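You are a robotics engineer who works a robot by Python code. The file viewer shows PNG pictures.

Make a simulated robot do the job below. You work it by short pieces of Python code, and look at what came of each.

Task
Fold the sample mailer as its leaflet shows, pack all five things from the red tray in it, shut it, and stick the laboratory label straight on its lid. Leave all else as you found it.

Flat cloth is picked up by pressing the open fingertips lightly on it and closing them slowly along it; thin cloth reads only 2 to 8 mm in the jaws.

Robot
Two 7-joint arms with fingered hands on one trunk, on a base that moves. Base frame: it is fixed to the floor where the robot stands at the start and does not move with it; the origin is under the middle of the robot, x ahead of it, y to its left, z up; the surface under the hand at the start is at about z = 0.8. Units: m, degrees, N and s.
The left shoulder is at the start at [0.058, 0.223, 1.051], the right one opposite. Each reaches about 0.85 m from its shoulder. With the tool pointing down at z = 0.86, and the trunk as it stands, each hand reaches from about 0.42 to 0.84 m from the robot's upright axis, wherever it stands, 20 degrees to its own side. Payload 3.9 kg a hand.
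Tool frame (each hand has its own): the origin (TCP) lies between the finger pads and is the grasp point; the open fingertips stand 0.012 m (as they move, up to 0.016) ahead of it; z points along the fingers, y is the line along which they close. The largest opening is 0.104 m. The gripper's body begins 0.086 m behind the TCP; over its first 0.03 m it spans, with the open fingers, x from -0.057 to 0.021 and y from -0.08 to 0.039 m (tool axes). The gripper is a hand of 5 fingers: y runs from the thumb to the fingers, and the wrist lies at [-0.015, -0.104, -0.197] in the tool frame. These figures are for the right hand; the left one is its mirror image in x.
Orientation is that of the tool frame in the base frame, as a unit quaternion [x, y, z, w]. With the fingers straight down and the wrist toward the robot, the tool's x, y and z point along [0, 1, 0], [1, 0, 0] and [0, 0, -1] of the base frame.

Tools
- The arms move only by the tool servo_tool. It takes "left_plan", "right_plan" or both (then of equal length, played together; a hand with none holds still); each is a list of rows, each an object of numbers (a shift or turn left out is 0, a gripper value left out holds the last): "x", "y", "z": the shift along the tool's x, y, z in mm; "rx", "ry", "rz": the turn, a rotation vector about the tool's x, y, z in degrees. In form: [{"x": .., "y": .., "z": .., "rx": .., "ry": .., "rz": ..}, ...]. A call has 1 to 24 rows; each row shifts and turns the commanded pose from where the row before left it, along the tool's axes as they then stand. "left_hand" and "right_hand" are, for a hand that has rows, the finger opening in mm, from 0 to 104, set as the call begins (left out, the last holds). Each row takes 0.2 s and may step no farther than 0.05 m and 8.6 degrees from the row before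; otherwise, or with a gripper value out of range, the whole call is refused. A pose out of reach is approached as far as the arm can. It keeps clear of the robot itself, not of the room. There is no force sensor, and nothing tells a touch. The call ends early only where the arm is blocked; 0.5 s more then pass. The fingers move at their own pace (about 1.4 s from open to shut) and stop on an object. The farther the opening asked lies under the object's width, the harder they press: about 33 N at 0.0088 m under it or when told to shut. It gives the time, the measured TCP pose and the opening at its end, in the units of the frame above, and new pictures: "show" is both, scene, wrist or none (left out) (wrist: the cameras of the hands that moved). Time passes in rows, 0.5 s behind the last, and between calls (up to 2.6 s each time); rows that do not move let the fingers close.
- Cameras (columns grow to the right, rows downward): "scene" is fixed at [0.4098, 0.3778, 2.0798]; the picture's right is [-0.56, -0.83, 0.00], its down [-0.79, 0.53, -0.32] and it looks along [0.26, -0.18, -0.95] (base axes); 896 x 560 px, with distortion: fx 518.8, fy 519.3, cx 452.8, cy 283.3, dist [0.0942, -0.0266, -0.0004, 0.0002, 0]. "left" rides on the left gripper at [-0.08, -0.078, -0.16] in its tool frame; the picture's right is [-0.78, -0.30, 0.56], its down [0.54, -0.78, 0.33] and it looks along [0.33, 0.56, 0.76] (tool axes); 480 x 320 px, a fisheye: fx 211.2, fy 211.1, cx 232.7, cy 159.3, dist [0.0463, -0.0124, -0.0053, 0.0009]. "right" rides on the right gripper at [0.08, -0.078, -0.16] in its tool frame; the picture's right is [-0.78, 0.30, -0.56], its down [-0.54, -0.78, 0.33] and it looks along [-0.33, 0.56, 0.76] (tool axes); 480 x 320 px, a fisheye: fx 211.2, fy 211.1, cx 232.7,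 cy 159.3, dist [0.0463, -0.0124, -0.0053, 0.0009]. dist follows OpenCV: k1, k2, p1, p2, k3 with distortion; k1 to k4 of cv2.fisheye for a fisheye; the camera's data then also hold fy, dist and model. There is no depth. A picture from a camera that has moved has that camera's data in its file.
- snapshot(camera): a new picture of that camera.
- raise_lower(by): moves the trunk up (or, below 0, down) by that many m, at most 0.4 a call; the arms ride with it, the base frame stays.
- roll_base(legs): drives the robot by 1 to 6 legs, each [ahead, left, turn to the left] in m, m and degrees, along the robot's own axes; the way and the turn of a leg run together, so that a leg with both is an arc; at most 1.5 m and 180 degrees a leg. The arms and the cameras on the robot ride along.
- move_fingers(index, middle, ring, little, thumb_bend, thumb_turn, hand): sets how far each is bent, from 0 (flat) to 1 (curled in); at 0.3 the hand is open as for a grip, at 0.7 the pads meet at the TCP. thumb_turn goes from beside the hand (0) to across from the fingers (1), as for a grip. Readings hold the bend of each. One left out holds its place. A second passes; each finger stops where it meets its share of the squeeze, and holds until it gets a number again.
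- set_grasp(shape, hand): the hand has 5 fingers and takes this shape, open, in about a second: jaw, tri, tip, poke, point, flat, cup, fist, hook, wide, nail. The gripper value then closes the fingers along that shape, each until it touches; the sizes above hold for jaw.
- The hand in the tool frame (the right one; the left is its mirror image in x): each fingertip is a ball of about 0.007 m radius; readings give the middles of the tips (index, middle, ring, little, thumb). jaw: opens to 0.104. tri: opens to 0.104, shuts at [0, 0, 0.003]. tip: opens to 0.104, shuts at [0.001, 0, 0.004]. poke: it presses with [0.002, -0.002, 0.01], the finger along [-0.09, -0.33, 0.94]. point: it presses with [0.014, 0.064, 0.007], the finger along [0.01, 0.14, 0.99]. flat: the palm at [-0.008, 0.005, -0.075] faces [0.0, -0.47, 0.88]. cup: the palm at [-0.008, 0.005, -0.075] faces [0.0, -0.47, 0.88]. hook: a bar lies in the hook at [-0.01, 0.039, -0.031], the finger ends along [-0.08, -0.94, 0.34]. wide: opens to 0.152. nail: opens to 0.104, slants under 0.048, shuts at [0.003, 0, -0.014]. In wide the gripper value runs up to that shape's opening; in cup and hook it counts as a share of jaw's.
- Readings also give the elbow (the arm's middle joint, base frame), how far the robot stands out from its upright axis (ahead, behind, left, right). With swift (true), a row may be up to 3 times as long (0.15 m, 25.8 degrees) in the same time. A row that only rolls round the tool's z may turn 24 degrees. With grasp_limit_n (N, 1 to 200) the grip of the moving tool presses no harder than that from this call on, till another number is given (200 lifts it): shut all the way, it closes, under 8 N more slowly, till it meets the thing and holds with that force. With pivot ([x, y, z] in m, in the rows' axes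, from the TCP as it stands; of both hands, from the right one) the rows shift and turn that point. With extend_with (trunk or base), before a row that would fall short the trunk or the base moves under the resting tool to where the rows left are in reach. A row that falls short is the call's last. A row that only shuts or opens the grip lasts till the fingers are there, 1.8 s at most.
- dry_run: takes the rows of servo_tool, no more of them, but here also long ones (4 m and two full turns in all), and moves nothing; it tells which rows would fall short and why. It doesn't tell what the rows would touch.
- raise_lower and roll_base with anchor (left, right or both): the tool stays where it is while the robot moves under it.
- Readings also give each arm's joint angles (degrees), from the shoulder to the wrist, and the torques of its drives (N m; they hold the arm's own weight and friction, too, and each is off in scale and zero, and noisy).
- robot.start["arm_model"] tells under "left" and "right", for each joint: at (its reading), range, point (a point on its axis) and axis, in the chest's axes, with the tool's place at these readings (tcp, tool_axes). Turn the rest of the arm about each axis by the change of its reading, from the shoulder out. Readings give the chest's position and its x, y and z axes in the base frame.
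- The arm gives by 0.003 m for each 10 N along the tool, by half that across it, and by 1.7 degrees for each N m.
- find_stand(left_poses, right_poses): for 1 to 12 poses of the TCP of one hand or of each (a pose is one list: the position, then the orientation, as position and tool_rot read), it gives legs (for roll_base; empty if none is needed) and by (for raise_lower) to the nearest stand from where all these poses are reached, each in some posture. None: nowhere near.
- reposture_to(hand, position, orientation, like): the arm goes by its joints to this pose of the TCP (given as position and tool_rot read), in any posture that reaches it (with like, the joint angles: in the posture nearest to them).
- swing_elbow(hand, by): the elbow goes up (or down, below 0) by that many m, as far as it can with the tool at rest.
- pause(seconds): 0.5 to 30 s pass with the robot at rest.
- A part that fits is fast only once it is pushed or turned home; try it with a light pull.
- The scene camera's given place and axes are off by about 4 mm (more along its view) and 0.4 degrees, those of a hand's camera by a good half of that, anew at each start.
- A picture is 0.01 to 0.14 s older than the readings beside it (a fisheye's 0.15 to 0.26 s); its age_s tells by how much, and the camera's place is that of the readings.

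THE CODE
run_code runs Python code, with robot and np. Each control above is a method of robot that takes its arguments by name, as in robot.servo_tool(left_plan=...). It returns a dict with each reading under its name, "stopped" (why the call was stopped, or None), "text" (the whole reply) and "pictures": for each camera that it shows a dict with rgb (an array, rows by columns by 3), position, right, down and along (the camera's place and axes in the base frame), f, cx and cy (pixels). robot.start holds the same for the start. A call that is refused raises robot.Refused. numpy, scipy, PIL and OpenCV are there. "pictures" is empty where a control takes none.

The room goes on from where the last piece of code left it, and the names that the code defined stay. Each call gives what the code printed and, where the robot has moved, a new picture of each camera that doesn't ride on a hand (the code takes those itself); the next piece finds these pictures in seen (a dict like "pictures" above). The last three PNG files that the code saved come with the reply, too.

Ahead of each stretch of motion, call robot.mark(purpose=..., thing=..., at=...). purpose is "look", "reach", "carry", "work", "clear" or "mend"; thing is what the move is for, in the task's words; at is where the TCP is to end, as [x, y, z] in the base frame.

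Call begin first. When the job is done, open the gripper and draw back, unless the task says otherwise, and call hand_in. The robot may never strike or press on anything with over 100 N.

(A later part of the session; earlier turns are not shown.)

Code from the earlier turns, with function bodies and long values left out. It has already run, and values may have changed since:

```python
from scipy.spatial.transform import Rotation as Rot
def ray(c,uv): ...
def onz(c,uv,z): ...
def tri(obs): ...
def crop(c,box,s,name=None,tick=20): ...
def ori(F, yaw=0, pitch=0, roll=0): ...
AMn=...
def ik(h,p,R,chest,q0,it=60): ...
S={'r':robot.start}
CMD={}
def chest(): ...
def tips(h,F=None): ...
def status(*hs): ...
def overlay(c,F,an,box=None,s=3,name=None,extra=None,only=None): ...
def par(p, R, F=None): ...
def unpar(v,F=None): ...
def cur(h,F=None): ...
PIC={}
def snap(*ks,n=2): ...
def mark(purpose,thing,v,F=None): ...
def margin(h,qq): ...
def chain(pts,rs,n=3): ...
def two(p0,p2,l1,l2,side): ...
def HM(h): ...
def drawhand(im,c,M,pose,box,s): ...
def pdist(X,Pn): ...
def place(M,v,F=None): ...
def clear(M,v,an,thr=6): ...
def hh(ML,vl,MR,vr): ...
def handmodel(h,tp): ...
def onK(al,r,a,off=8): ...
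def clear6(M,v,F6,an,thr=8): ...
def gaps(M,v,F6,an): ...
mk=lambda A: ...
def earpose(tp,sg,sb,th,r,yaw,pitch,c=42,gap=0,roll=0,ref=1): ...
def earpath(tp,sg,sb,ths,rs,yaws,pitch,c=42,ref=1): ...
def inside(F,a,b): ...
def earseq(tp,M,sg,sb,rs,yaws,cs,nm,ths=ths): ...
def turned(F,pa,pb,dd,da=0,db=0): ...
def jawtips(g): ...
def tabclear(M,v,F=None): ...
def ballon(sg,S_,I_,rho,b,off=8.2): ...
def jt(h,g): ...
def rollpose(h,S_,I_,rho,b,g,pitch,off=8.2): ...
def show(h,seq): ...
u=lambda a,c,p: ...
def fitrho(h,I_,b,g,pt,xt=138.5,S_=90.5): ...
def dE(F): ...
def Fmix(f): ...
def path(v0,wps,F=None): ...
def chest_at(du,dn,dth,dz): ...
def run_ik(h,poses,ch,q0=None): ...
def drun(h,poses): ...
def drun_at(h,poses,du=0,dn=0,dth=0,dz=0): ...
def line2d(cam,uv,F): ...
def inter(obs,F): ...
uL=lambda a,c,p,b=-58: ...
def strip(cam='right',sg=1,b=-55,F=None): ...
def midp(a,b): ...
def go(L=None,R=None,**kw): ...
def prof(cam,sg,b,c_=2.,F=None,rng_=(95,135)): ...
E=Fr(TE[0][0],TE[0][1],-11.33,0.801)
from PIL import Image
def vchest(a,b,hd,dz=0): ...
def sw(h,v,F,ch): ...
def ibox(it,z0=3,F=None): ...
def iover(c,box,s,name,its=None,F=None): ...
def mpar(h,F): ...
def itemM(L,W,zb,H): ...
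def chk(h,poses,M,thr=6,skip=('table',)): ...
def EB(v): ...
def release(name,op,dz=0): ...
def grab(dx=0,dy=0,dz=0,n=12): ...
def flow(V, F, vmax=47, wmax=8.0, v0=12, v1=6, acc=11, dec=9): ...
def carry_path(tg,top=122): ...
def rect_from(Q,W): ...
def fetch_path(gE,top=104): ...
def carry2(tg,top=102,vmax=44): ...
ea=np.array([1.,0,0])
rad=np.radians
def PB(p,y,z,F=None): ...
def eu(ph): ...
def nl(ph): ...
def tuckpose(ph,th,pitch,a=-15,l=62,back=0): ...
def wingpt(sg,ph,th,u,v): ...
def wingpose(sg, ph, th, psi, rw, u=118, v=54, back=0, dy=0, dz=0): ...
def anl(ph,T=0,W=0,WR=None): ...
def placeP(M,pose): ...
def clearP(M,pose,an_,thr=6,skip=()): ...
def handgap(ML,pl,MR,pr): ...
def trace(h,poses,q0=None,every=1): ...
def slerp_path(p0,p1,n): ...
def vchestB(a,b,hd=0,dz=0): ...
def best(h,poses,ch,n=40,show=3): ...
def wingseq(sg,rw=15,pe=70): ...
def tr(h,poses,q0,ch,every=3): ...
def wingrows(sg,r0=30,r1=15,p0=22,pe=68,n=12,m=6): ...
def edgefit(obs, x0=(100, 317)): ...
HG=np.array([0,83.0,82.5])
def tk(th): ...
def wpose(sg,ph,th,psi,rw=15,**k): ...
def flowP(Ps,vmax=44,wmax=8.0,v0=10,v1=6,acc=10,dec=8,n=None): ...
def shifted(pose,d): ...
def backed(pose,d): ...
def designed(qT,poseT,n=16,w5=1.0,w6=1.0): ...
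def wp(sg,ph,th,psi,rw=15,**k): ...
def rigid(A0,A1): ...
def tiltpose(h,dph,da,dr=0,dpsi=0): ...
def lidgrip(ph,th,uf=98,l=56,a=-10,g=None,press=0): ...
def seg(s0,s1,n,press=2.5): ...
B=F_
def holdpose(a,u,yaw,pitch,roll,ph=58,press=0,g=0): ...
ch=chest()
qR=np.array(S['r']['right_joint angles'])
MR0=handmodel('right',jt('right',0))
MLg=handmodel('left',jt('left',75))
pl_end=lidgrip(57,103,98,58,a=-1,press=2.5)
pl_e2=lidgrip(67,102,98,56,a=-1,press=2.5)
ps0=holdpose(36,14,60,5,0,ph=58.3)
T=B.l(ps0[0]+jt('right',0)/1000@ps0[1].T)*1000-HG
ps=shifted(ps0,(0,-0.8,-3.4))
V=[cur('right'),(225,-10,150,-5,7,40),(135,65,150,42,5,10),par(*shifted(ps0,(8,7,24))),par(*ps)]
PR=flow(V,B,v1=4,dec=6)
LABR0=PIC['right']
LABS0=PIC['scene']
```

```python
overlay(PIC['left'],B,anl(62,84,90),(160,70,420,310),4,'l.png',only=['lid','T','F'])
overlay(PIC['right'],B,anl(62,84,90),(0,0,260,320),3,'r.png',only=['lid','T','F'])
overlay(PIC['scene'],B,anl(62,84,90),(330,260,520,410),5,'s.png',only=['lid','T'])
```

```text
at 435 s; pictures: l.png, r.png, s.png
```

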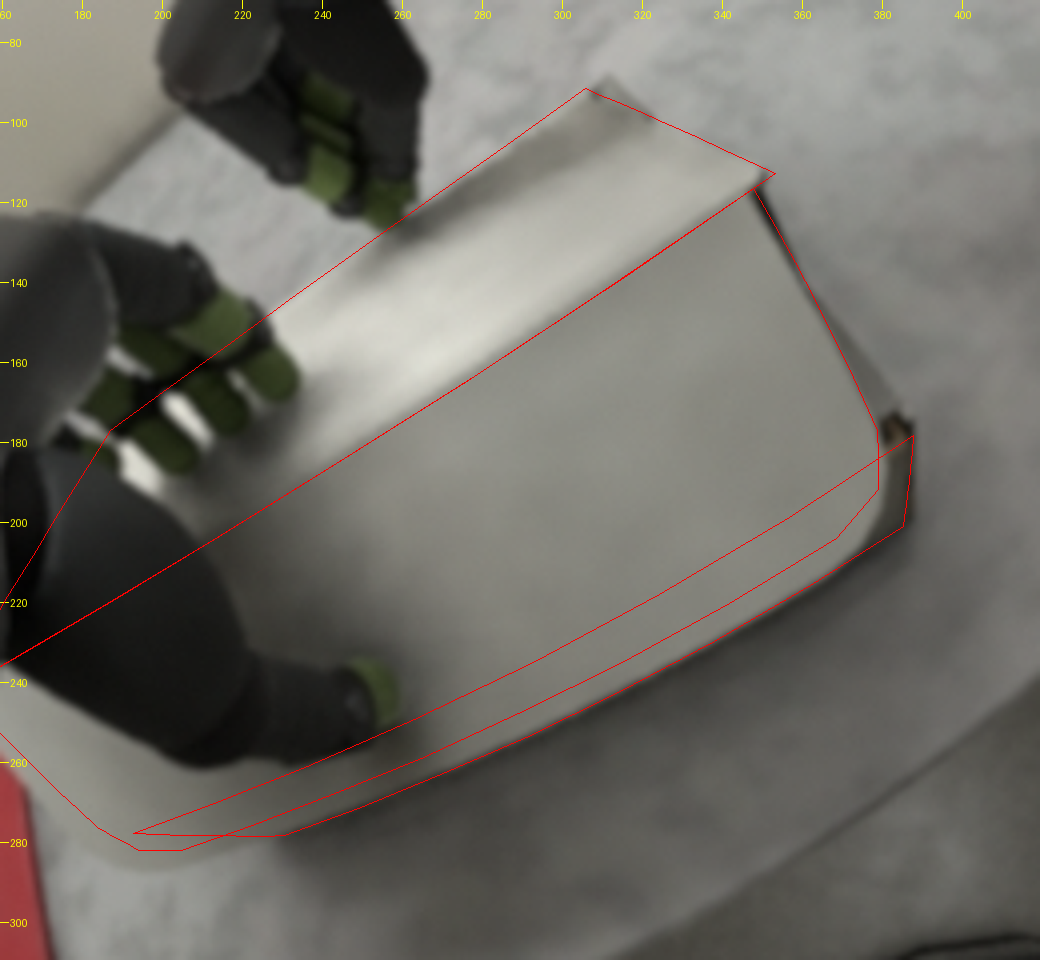

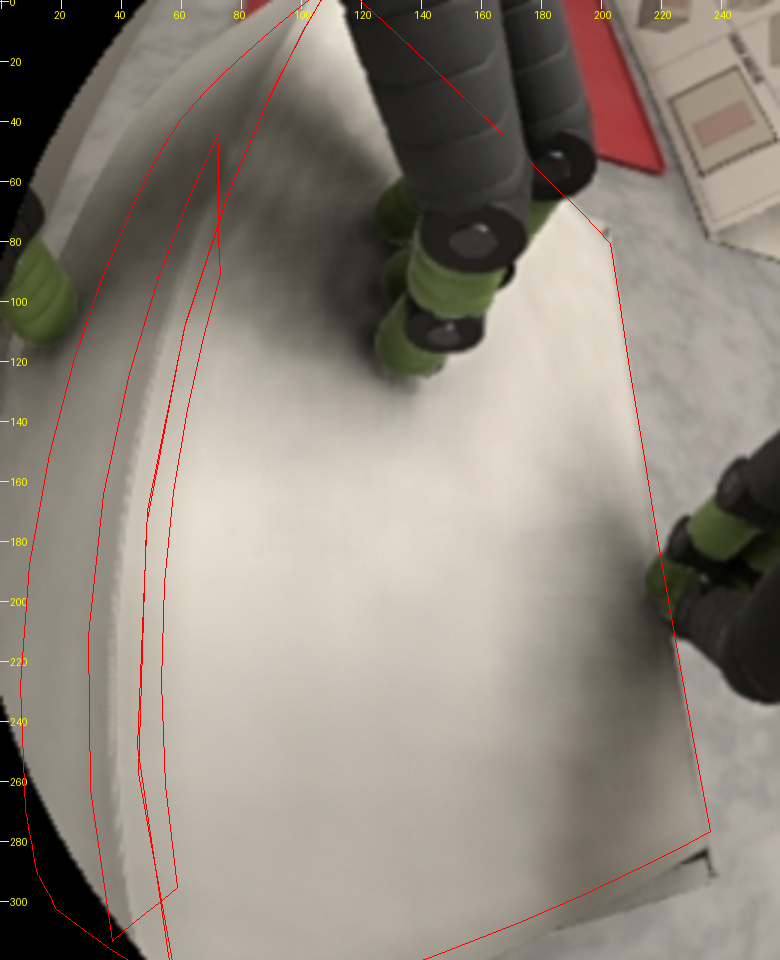

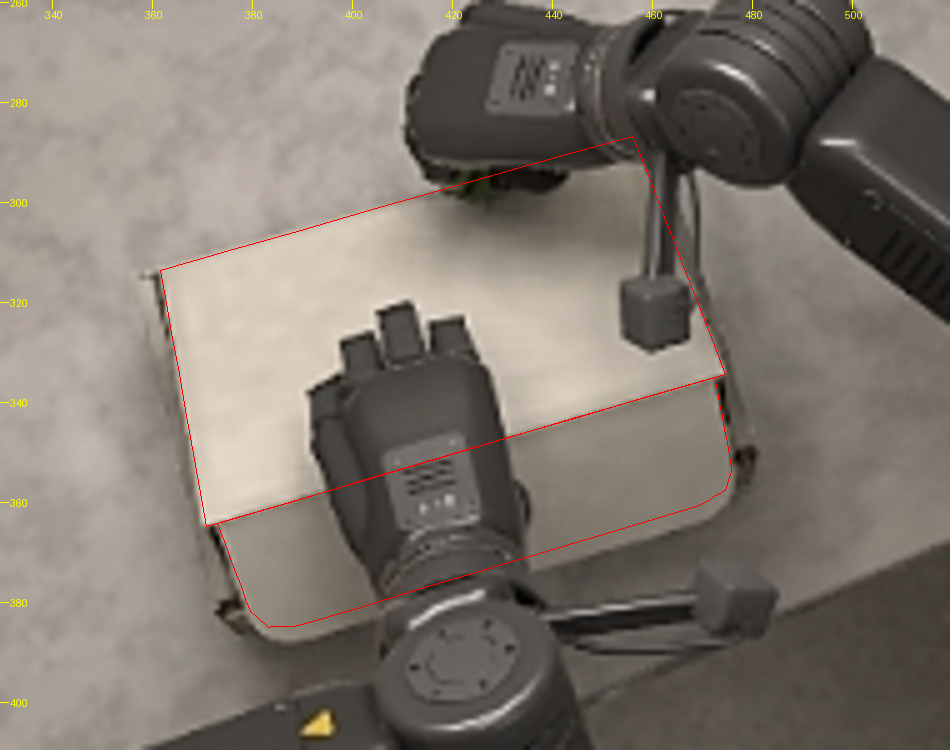

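```python
p0=CMD['left']
PL=[shifted(p0,(0,b,c)) for b,c in [(2.5,0.8),(6,1.6),(10,1.6),(13.5,0.8),(16.5,-0.3),(18.5,-1.2)]]
mark('work','sample mailer (bend the tuck in)',par(*PL[-1]),B)
go(L=PL)
status('right'); print(tips('right').round(1)); print(tips('left').round(1))
snap('scene','left','right')
overlay(PIC['left'],B,anl(59,100,90),(160,70,420,310),4,'l.png',only=['lid','T','F'])
overlay(PIC['right'],B,anl(59,100,90),(0,0,260,320),3,'r.png',only=['lid','T','F'])
overlay(PIC['scene'],B,anl(59,100,90),(330,260,520,410),5,'s.png',only=['lid','T'])
```

```text
NOTE ["left joints allow a turn about the tool's z of: [220.0, -100.0]"]
t 436.3 base [0.1519, 0.4433, -18.1] chest [0.135, 0.4491, 1.1603]
left tcp [ -1.  -33.5 138. ] err [-0.6 -1.5  1. ] rot [ 0.1 -0.   0. ] open 0.0677 jaw 
   q [83.4, 23.2, -87.1, 107.2, 34.0, -86.4, 84.2] tau [15.05, 0.06, 7.18, 0.88, -1.73, -0.15, 0.2] elb [-317. -226.  310.]
t 436.3 base [0.1519, 0.4433, -18.1] chest [0.135, 0.4491, 1.1603]
right tcp [ 45.1  77.3 102.1] err [-0.2  1.2  5.2] rot [-0.3 -0.1  0.1] open 0.0002 jaw 
   q [76.0, 17.4, -68.6, 57.8, 86.5, -56.2, -28.9] tau [16.65, -1.12, 4.66, 2.26, 0.43, -0.41, 0.15] elb [ 322. -227.  272.]
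[[ 38.4  74.2  98.5]
 [ 48.3  88.3 100.2]
 [ 55.4 103.2 102.4]
 [ 62.9 116.8 114.6]
 [ 46.7  77.9 100.9]]
[[  5.8   7.6 142. ]
 [-11.2   8.2 142.4]
 [-27.6   7.9 145.1]
 [-42.5   5.  157.1]
 [ -2.4 -75.6 127.3]]
at 436 s; pictures: scene, l.png, r.png, s.png
```

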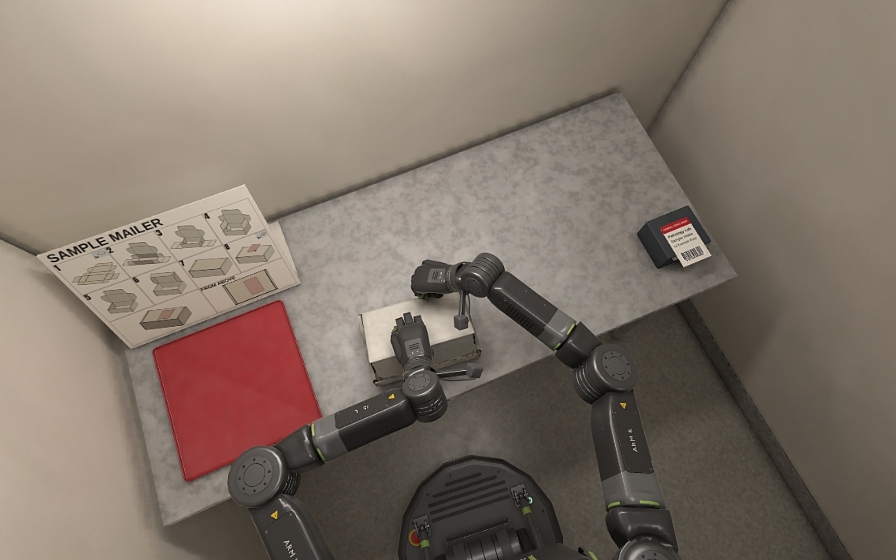

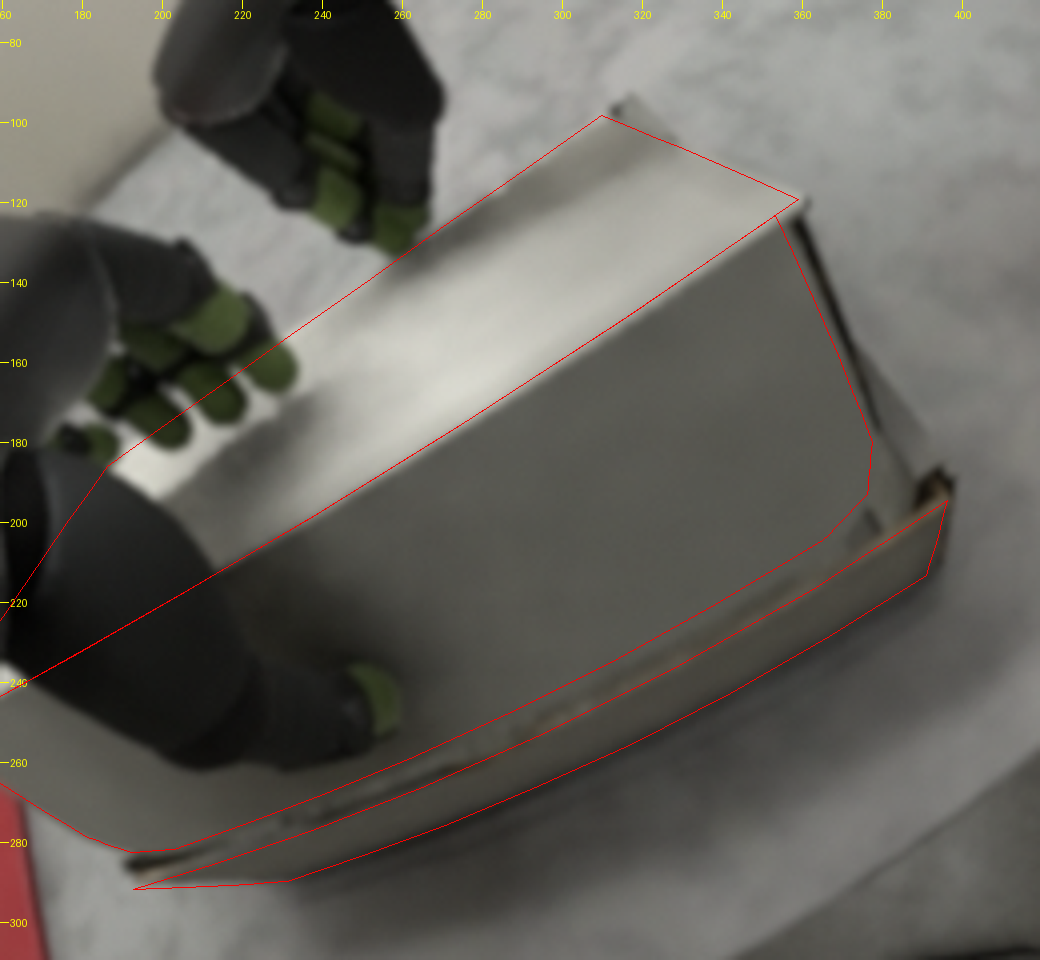

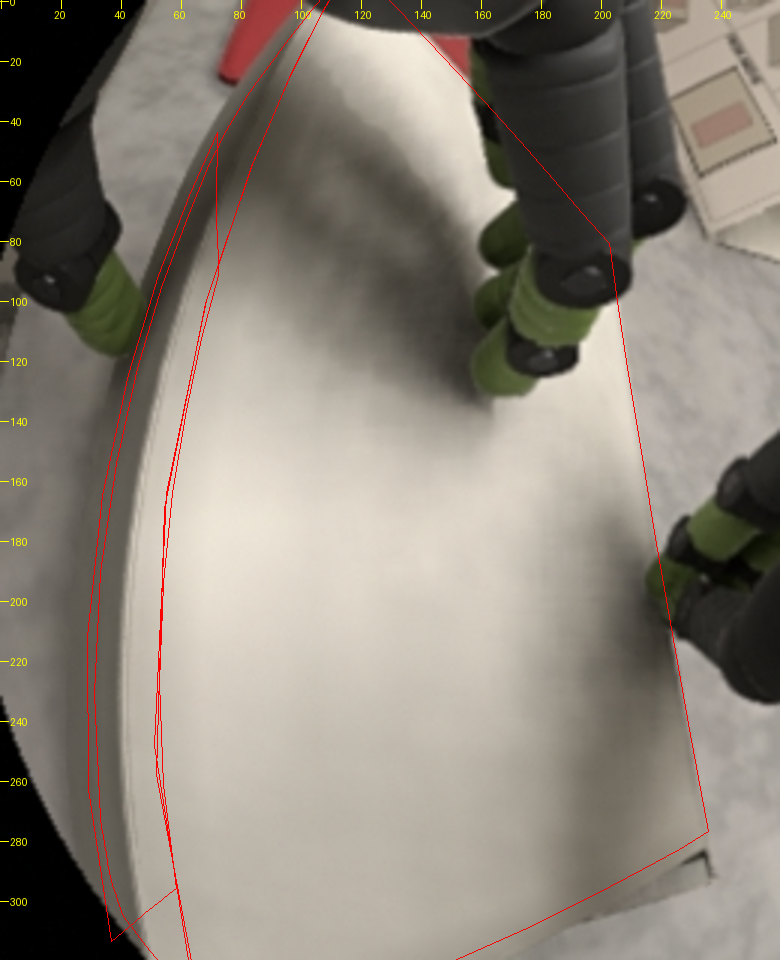

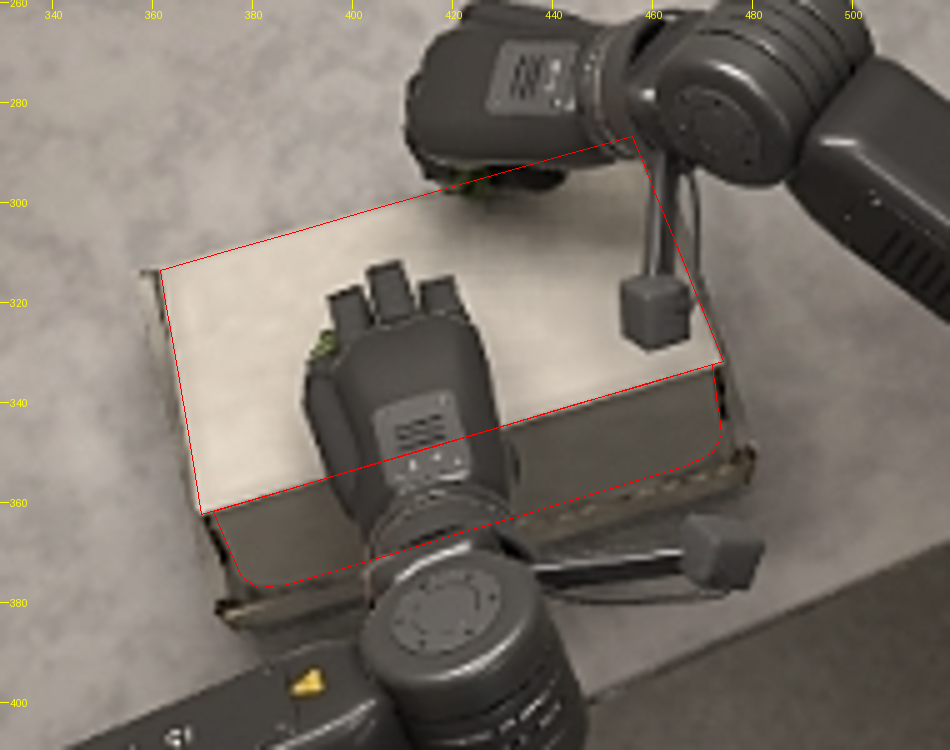

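```python
snap('scene','left',n=4)
def enh(c,box,s,name,lo=None,hi=None,tick=10):
    a=c['rgb'].astype(float); sub=a[box[1]:box[3],box[0]:box[2]]; lo=np.percentile(sub,1) if lo is None else lo; hi=np.percentile(sub,99) if hi is None else hi
    return crop({**c,'rgb':np.clip((a-lo)/(hi-lo)*255,0,255).astype(np.uint8)},box,s,name,tick)
enh(PIC['scene'],(360,335,490,395),8,'s.png',30,140); enh(PIC['left'],(180,170,410,300),5,'l.png',30,130)
print((B.l(PIC['scene']['position'])*1000).round(),(B.l(PIC['left']['position'])*1000).round())
```

```text
[  -1. -291. 1286.] [  80. -140.  281.]
at 436 s; pictures: s.png, l.png
```

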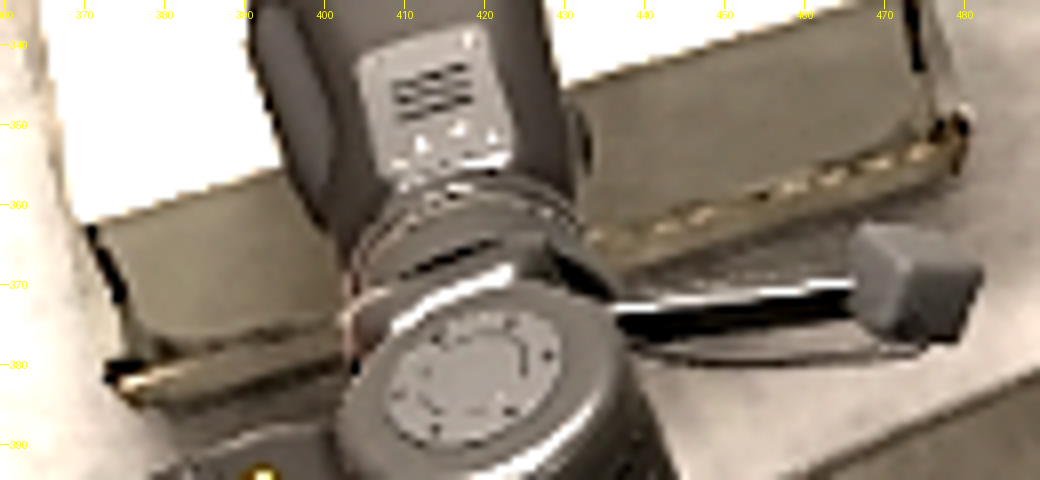

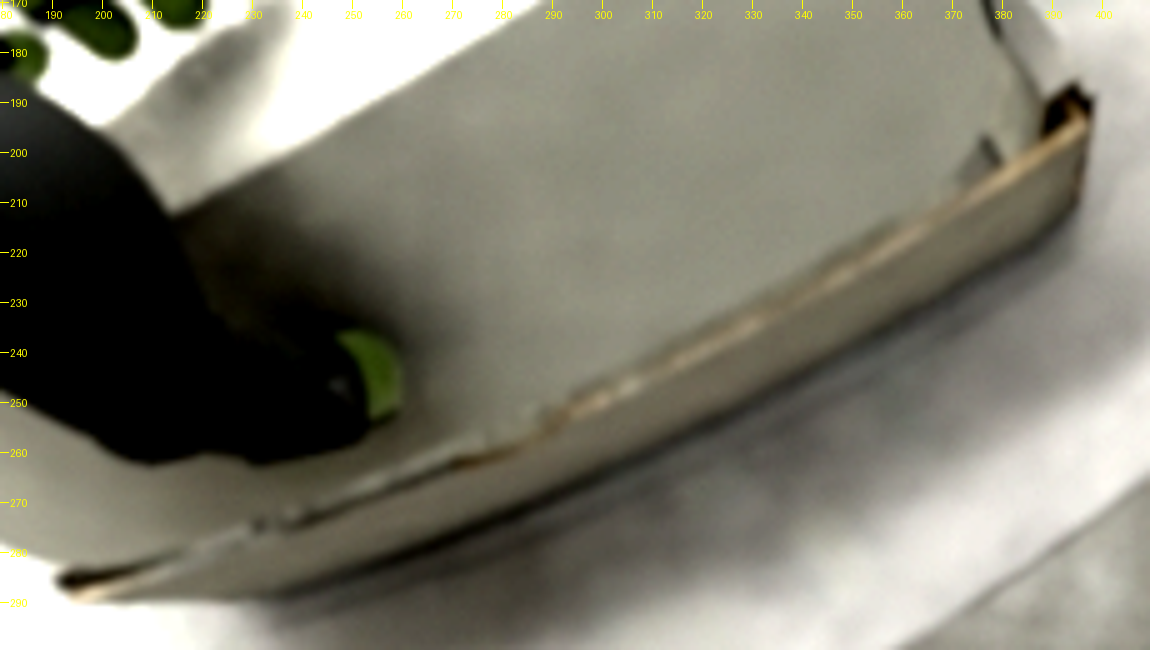

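```python
def rotB(pose,ctr,ang):
    Rw=Rot.from_rotvec(B.R@np.array([1.,0,0])*rad(ang)).as_matrix(); c=B.w(np.array(ctr,float)/1000)
    return (c+Rw@(pose[0]-c),Rw@pose[1])
p0=CMD['left']; th=tips('left')[4]
st=[(1.5,-0.5,0),(2.8,-1.5,0.8),(3,-2.5,2.5),(3,-3.5,4.7),(2.6,-3.8,7.2),(1.6,-3.8,9.6),(0.5,-3.8,11.2),(0,-3.8,12)]
PL=[rotB(shifted(rotB(p0,th,r),(0,d*0.95,-d*0.3)),HG,a) for d,r,a in st]
PR=[shifted(CMD['right'],(0,-1.0*a/12,-2.5*a/12)) for d,r,a in st]
for p in PL:
    T=B.l(p[0]+np.array(S['r']['left_fingertips'])@p[1].T)*1000; print(par(*p).round(1),T[0].round(1),T[4].round(1),handgap(MLg,p,MR0,CMD['right']),clearP(MLg,p,anl(90,90,90),8,skip=('lid','T','WL','WR')))
```

```text
[ -0.4 -30.5 136.2  -0.6  10.2  -0. ] [  6.3  10.7 140. ] [ -1.8 -72.7 125.7] 41 []
[ -0.4 -29.8 133.4  -0.6  10.   -0. ] [  6.3  11.3 137.1] [ -1.8 -72.  123.1] 41 []
[ -0.4 -30.9 129.3  -0.6  10.7   0. ] [  6.3  10.2 133.4] [ -1.8 -73.  118.4] 43 []
[ -0.4 -32.4 124.1  -0.6  11.9   0. ] [  6.3   8.6 129.1] [ -1.8 -74.3 112.4] 46 []
[ -0.4 -34.4 118.9  -0.6  14.1   0. ] [  6.3   6.3 125.5] [ -1.8 -75.8 105.6] 50 []
[ -0.4 -36.8 114.1  -0.6  16.5   0.1] [  6.3   3.6 122.3] [ -1.8 -77.6  99. ] 54 [('th', 'F', 7)]
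[ -0.4 -38.8 110.8  -0.6  18.1   0.1] [  6.3   1.4 120.2] [ -1.8 -79.1  94.7] 56 [('th', 'F', 3)]
[ -0.4 -39.6 109.2  -0.6  18.9   0.1] [  6.3   0.4 119.1] [ -1.8 -79.8  92.4] 57 [('th', 'F', 1)]
at 436 s; pictures: none, as the robot has not moved
```

```python
PL=PL[:7]; PR=PR[:7]
mark('work','sample mailer (lower the lid, tuck inside the front wall)',par(*PL[-1]),B)
go(L=PL,R=PR)
print(tips('right').round(1)); print(tips('left').round(1))
snap('scene','left','right')
overlay(PIC['left'],B,anl(70,100,90),(160,70,440,320),4,'l.png',only=['lid'])
crop(PIC['right'],(0,0,480,320),2,'r.png')
overlay(PIC['scene'],B,anl(70,100,90),(330,260,520,410),5,'s.png',only=['lid'])
```

```text
NOTE ["left joints allow a turn about the tool's z of: [70.0, -90.0]", "right joints allow a turn about the tool's z of: [130.0, -30.0]"]
t 438.4 base [0.1519, 0.4433, -18.1] chest [0.1351, 0.449, 1.1603]
left tcp [ -2.  -40.2 112.6] err [-1.6 -1.4  1.8] rot [0.2 0.  0. ] open 0.0677 jaw 
   q [79.3, 23.8, -91.5, 111.1, 20.8, -87.0, 90.1] tau [13.78, -1.19, 6.61, 1.38, -1.3, -0.33, 0.15] elb [-319. -230.  287.]
right tcp [43.7 76.1 98.9] err [-1.6  0.8  4.3] rot [-0.3 -0.   0.1] open 0.0002 jaw 
   q [75.7, 17.5, -68.6, 58.1, 86.4, -56.0, -28.7] tau [16.6, -0.79, 4.76, 2.11, 0.3, -0.2, 0.14] elb [ 323. -228.  271.]
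[[ 37.   72.9  95.3]
 [ 47.   87.   96.9]
 [ 54.  101.9  99.2]
 [ 61.5 115.6 111.3]
 [ 45.3  76.6  97.7]]
[[  4.8   0.  121.9]
 [-12.2   0.6 122.3]
 [-28.6  -0.1 124.9]
 [-43.5  -4.5 136.5]
 [ -2.  -79.4  96.7]]
at 438 s; pictures: scene, l.png, r.png, s.png
```

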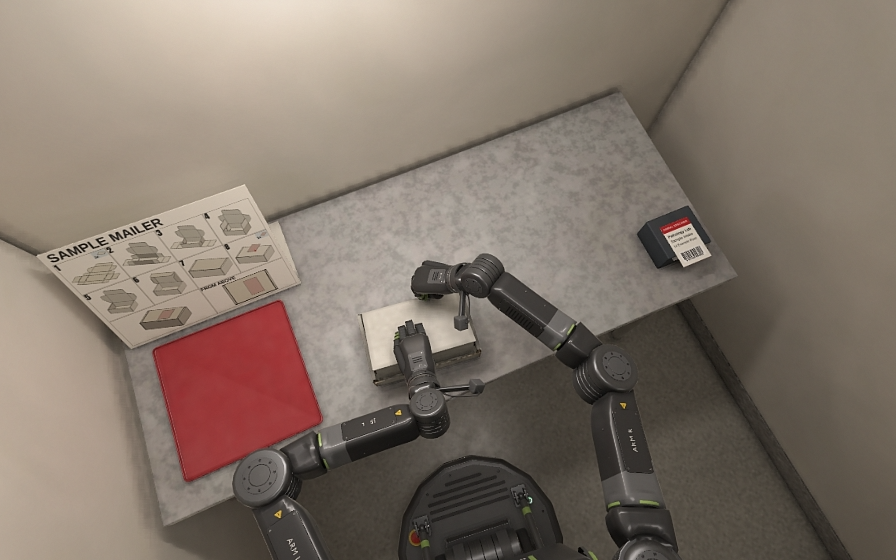

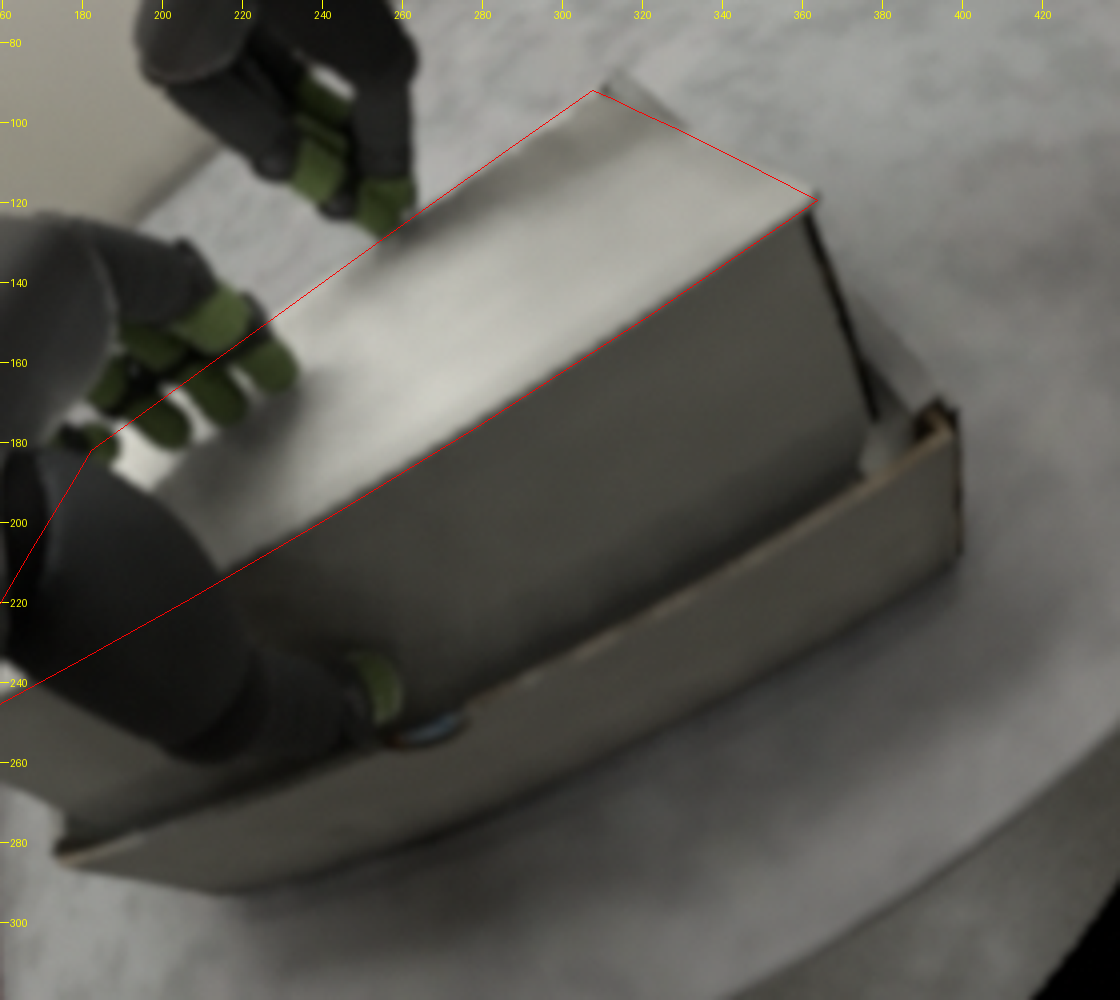

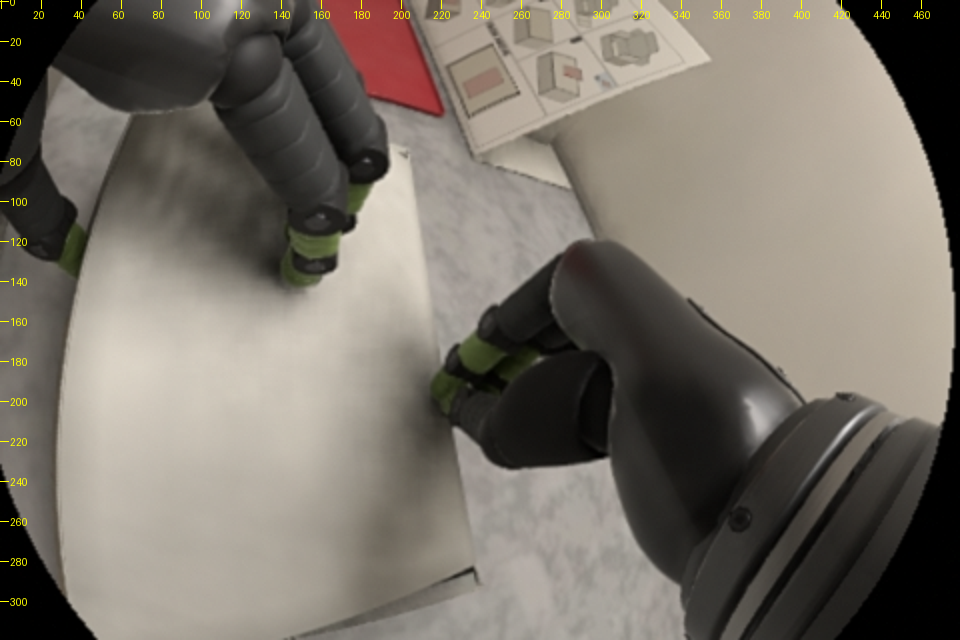

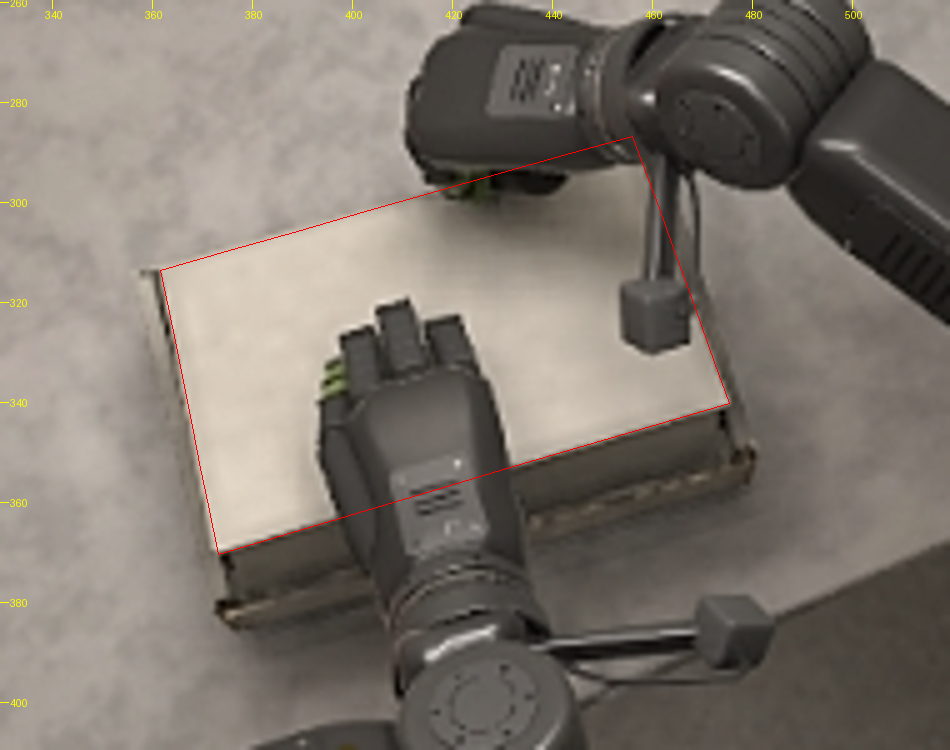

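```python
snap('right','scene',n=6); LFR=PIC['right']; LFS=PIC['scene']
crop(LFR,(200,0,360,100),7,'r.png',tick=10); crop(LFS,(120,200,310,345),6,'s.png',tick=10)
a=crop(LABR0,(310,35,400,105),8,tick=10); b=crop(LABS0,(630,195,725,280),8,tick=10)
im=Image.new('RGB',(a.width+b.width,max(a.height,b.height))); im.paste(a,(0,0)); im.paste(b,(a.width,0)); im.save('d.png')
```

```text
at 438 s; pictures: r.png, s.png, d.png
```

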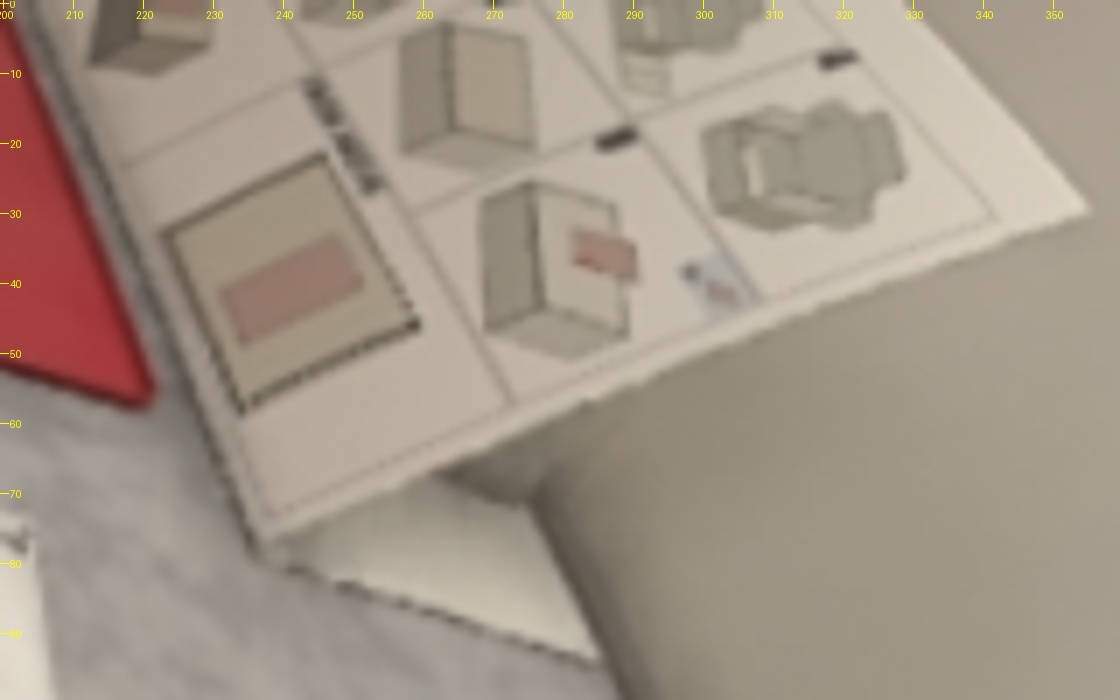

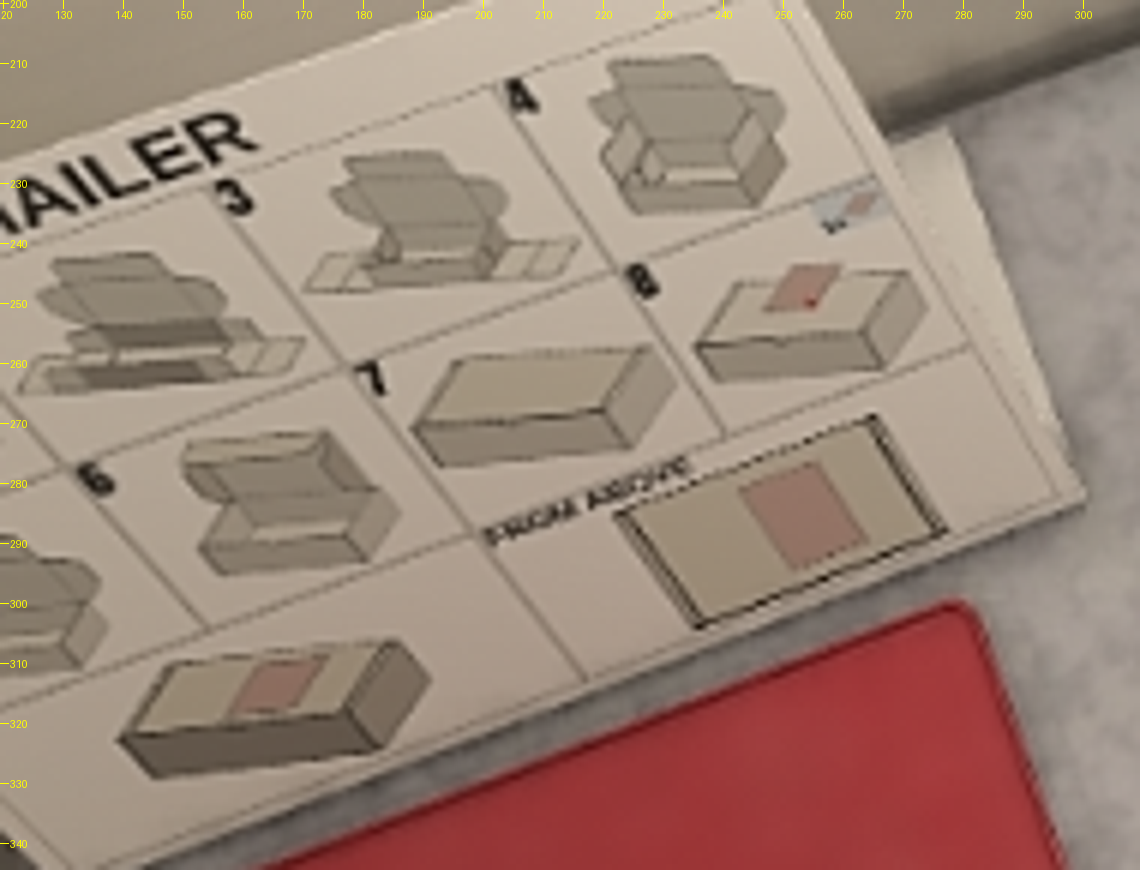

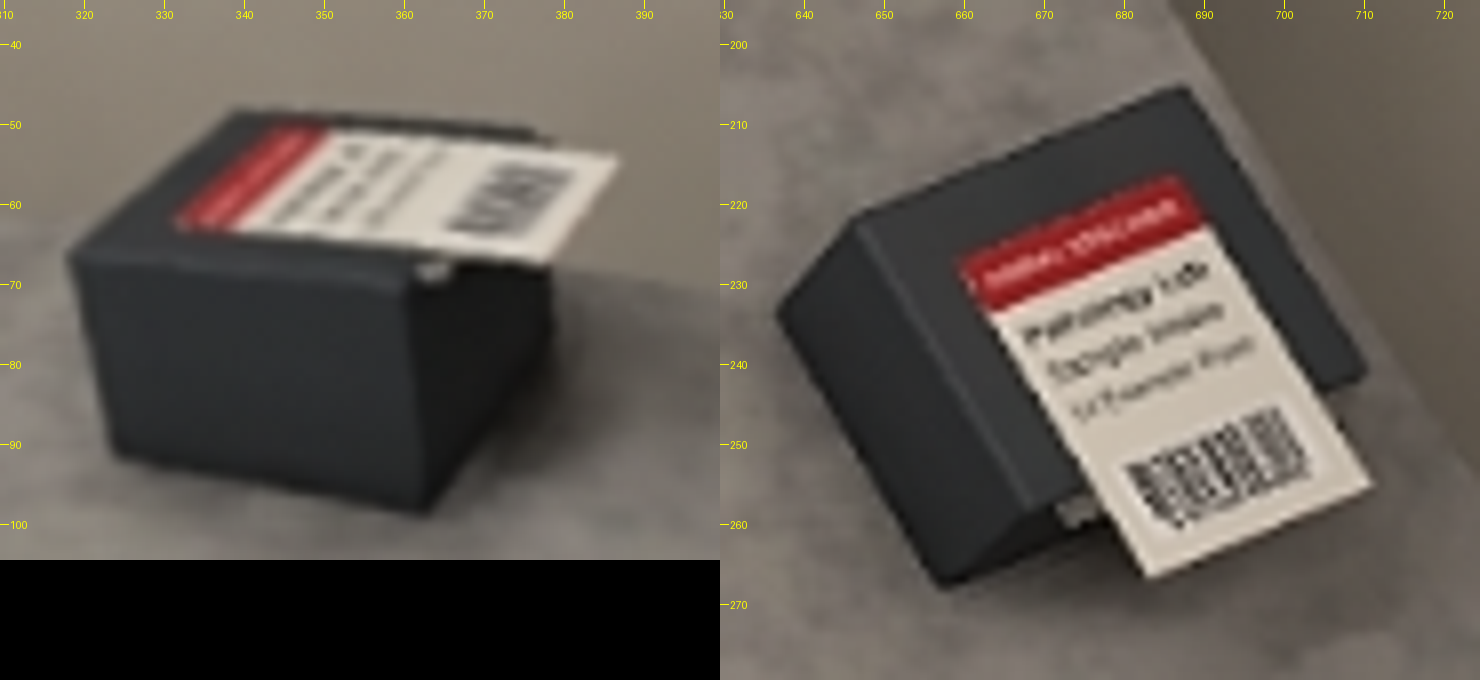

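```python
import cv2
def nrm(c,uv):
    D=ray(c,np.array(uv,float)); M=np.array([c['right'],c['down'],c['along']]); d=D@M.T; return d[:,:2]/d[:,2:]
def px(p,box,s): return np.array(p,float)/s+box-0.5
dst=np.array([[-131,84],[131,84],[131,-84],[-131,-84]],np.float32)
# scene: corners TL,TR,BR,BL
cs=px([(614,513),(877,413),(948,533),(699,630)],[120,200],6); ls=px([(738,490),(817,460),(870,543),(797,573)],[120,200],6)
cr=px([(325,152),(421,327),(243,417),(160,235)],[200,0],7); lr=px([(334,231),(368,287),(246,348),(217,291)],[200,0],7)
for c,cc,ll in ((LFS,cs,ls),(LFR,cr,lr)):
    H_=cv2.getPerspectiveTransform(nrm(c,cc).astype(np.float32),dst); o=cv2.perspectiveTransform(nrm(c,ll)[None].astype(np.float32),H_)[0]; print(o.round(1),o.mean(0))
ro=px([(172,226),(283,121),(622,157),(548,264)],[310,35],8); so=px([(957-720,262),(1177-720,173),(1376-720,485),(1150-720,580)],[630,195],8)
LC=[]
for a,b in zip(ro,so):
    X,r=tri([(LABR0,a),(LABS0,b)]); LC.append(X); print((E.l(X)*1000).round(1),r)
ro2=px([(66,256),(233,108),(405,283),(113,457),(428,516)],[310,35],8); so2=px([(857-720,216),(1186-720,84),(1031-720,512),(776-720,314),(942-720,589)],[630,195],8)
for a,b in zip(ro2,so2):
    X,r=tri([(LABR0,a),(LABS0,b)]); print('disp',(E.l(X)*1000).round(1),r)
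LC=np.array(LC); print([round(np.linalg.norm(LC[i]-LC[(i+1)%4])*1000,1) for i in range(4)])
for z in (80,85,90): print(z,(E.l(onz(LABS0,so,E.o[2]+z/1000))*1000).round(1))
print(E.o,B.o,E.deg,B.deg,(E.l(B.o)*1000).round(1))
```

```text
[[-21.5  57.8]
 [ 58.   57.7]
 [ 58.8 -59.9]
 [-18.5 -61.8]] [19.2157 -1.5298]
[[-26.4  56.5]
 [ 58.3  59.8]
 [ 57.7 -57.5]
 [-25.2 -59.3]] [16.1063 -0.1196]
[1118.5  176.5   75.8] [array([ 0., -0.]), array([-0., -0.])]
[1193.4  174.5   79.9] [array([-0.3,  0.1]), array([0.3, 0.2])]
[1194.7   61.4   77. ] [array([-0.,  0.]), array([0., 0.])]
[1117.6   60.8   76.5] [array([-0.1,  0. ]), array([0.1, 0.1])]
disp [1099.7  203.5   72.8] [array([ 0.1, -0. ]), array([-0.1, -0. ])]
disp [1213.5  202.2   76. ] [array([ 0.1, -0. ]), array([-0.1, -0. ])]
disp [1096.9   94.1   75.9] [array([-0.2,  0. ]), array([0.1, 0.1])]
disp [1096.5  201.2    4.3] [array([-0.1,  0. ]), array([0.1, 0. ])]
disp [1098.1   95.     3. ] [array([-0.3,  0.1]), array([0.3, 0.2])]
[np.float64(75.1), np.float64(113.2), np.float64(77.1), np.float64(115.7)]
80 [[1116.1  175.4   80. ]
 [1192.8  175.2   80. ]
 [1192.8   60.9   80. ]
 [1115.5   60.5   80. ]]
85 [[1113.2  174.1   85. ]
 [1189.6  174.    85. ]
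 [1189.6   60.1   85. ]
 [1112.6   59.7   85. ]]
90 [[1110.4  172.9   90. ]
 [1186.5  172.7   90. ]
 [1186.4   59.4   90. ]
 [1109.8   58.9   90. ]]
[0.6167 0.7714 0.801 ] [0.6837 0.2887 0.801 ] -11.33 -17.82087582350963 [460.2 160.6   0. ]
at 438 s; pictures: none, as the robot has not moved
```

```python
ch=chest(); print((E.l(np.r_[S['r']['robot x, y, heading'][:2],0.801])*1000).round())
print(AMn['right']['rg'])
print({k:v for k,v in S['r'].items() if 'stand' in k or 'out' in k})
for k,v in MR0.items(): print(k,v.round(0).tolist() if k in('th','f0','wrist','cam') else len(v))
```

```text
[ 413. -391.    0.]
[[ -66.  170.]
 [ -23.  147.]
 [-147.  147.]
 [   2.  144.]
 [-164.  164.]
 [-115.  115.]
 [-172.  172.]]
{"left joints allow a turn about the tool's z of": [70.0, -90.0], "right joints allow a turn about the tool's z of": [130.0, -30.0], 'stands out': [0.695, 0.381, 0.394, 0.383]}
wrist [[-15.0, -104.0, -197.0, 46.0], [-15.0, -74.0, -157.0, 34.0], [-15.0, -64.0, -144.0, 31.0], [-15.0, -54.0, -130.0, 28.0]]
palm 28
cam [[15.0, -78.0, -160.0, 10.0], [29.0, -80.0, -162.0, 10.0], [42.0, -82.0, -165.0, 10.0], [56.0, -83.0, -168.0, 9.0], [70.0, -85.0, -170.0, 9.0], [85.0, -86.0, -171.0, 21.0]]
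f0 [[8.0, 22.0, -78.0, 10.0], [8.0, 26.0, -62.0, 10.0], [7.0, 30.0, -46.0, 9.0], [7.0, 35.0, -30.0, 8.0], [7.0, 31.0, -22.0, 8.0], [7.0, 27.0, -14.0, 8.0], [6.0, 23.0, -6.0, 8.0], [6.0, 18.0, -3.0, 7.0], [6.0, 12.0, 1.0, 7.0], [6.0, 7.0, 4.0, 7.0]]
f1 10
f2 10
f3 10
th [[2.0, -28.0, -97.0, 17.0], [4.0, -27.0, -82.0, 16.0], [6.0, -26.0, -67.0, 14.0], [8.0, -24.0, -53.0, 13.0], [6.0, -21.0, -40.0, 12.0], [3.0, -18.0, -28.0, 10.0], [1.0, -15.0, -15.0, 9.0], [0.0, -12.0, -9.0, 9.0], [0.0, -10.0, -3.0, 8.0], [0.0, -8.0, 2.0, 8.0]]
at 438 s; pictures: none, as the robot has not moved
```

```python
def PE(v): return unpar(np.array(list(v)+[0]*(6-len(v)),float),E)
def PBv(v): return unpar(np.array(list(v)+[0]*(6-len(v)),float),B)
def seqtest(h,Ps,q0,ch):
    qq=q0; out=[]
    for i in range(len(Ps)-1):
        mm=99; em=0
        for p in flowP([Ps[i],Ps[i+1]]):
            qq,e,el,wr=ik(h,*p,ch,qq); mm=min(mm,margin(h,qq)); em=max(em,e)
        out.append((round(mm),round(em*1000),qq.round().astype(int).tolist(),(E.l(el)*1000).round().astype(int).tolist()))
    return out
qR=np.array(S['r']['right_joint angles']); qL=np.array(S['r']['left_joint angles'])
for a,b,hd,dz in [(413,-391,-6.8,0),(413,-391,-6.8,-0.08),(520,-400,-6.8,0),(600,-410,-6.8,0),(560,-400,0,0),(520,-400,-6.8,-0.08)]:
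    c_=vchest(a,b,hd,dz); print(a,b,hd,dz)
    Ps=[CMD['right'],PE((750,130,160,20,25,0)),PE((1100,20,110,0,65,0)),PE((1156,73,77,0,70,0)),PE((1156,100,170,0,55,0)),PBv((18,-45,180,0,55,0)),PBv((18,-45,103,0,62,0))]
    for o in seqtest('right',Ps,qR,c_)[2:]: print('   R',o)
    for o in seqtest('left',[CMD['left'],PBv((18,40,93,-50,10,0))],qL,c_): print('   L',o)
```

```text
413 -391 -6.8 0
   R (17, 41, [34, 54, -23, 23, 6, 64, 56], [896, -259, 213])
   R (1, 35, [65, 54, -30, 3, -29, 64, 73], [916, -243, 280])
   R (1, 278, [51, -22, -104, 3, 117, 74, -27], [522, -161, 160])
   R (1, 243, [43, -22, -102, 3, 110, 82, -26], [519, -190, 132])
   L (31, 0, [89, 25, -101, 78, 83, -31, 8], [112, -26, 336])
413 -391 -6.8 -0.08
   R (1, 109, [169, 127, -146, 74, 157, -35, -101], [899, -458, 91])
   R (1, 106, [169, 112, -146, 76, 134, -29, -67], [941, -444, 167])
   R (1, 155, [109, 12, -119, 121, 6, -104, 120], [727, -91, 356])
   R (4, 0, [98, 6, -130, 114, -8, -111, 127], [696, -75, 294])
   L (26, 0, [89, 26, -85, 80, 81, -46, 7], [105, -28, 258])
520 -400 -6.8 0
   R (48, 0, [16, 39, 17, 50, -26, 51, 60], [961, -355, 118])
   R (51, 0, [14, 60, 1, 70, -31, 24, 89], [1031, -390, 200])
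   R (16, 0, [32, -7, -61, 100, -57, -73, 61], [709, -232, 81])
   R (17, 0, [29, -3, -68, 88, -72, -69, 83], [728, -253, 68])
   L (25, 0, [92, 39, -104, 83, 99, -28, -11], [145, -64, 347])
600 -410 -6.8 0
   R (1, 34, [37, 72, -76, 79, -93, -58, 171], [1137, -364, 278])
   R (1, 29, [34, 80, -51, 90, -90, -21, 171], [1147, -407, 303])
   R (1, 6, [50, -14, -77, 83, -47, -86, 76], [752, -175, 146])
   R (9, 0, [45, -14, -85, 71, -58, -83, 93], [753, -195, 126])
   L (23, 0, [90, 47, -101, 81, 112, -32, -30], [183, -100, 341])
560 -400 0 0
   R (1, 59, [87, 78, -146, 85, -74, -76, 171], [1101, -304, 334])
   R (1, 55, [122, 95, -146, 92, -85, -28, 171], [1103, -423, 303])
   R (1, 32, [87, -4, -112, 98, -3, -110, 111], [741, -57, 318])
   R (4, 0, [78, -8, -123, 86, -13, -111, 120], [718, -72, 263])
   L (28, 0, [89, 33, -101, 76, 109, -32, -25], [174, -94, 337])
520 -400 -6.8 -0.08
   R (1, 67, [104, 79, -146, 87, -77, -60, 171], [1069, -370, 276])
   R (1, 75, [26, 86, -31, 87, -86, -9, 171], [1070, -427, 293])
   R (1, 58, [54, -4, -70, 105, -39, -91, 63], [736, -144, 81])
   R (20, 0, [48, 1, -79, 98, -52, -86, 78], [755, -170, 50])
   L (22, 0, [90, 40, -87, 85, 93, -44, -7], [136, -69, 266])
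at 438 s; pictures: none, as the robot has not moved
```

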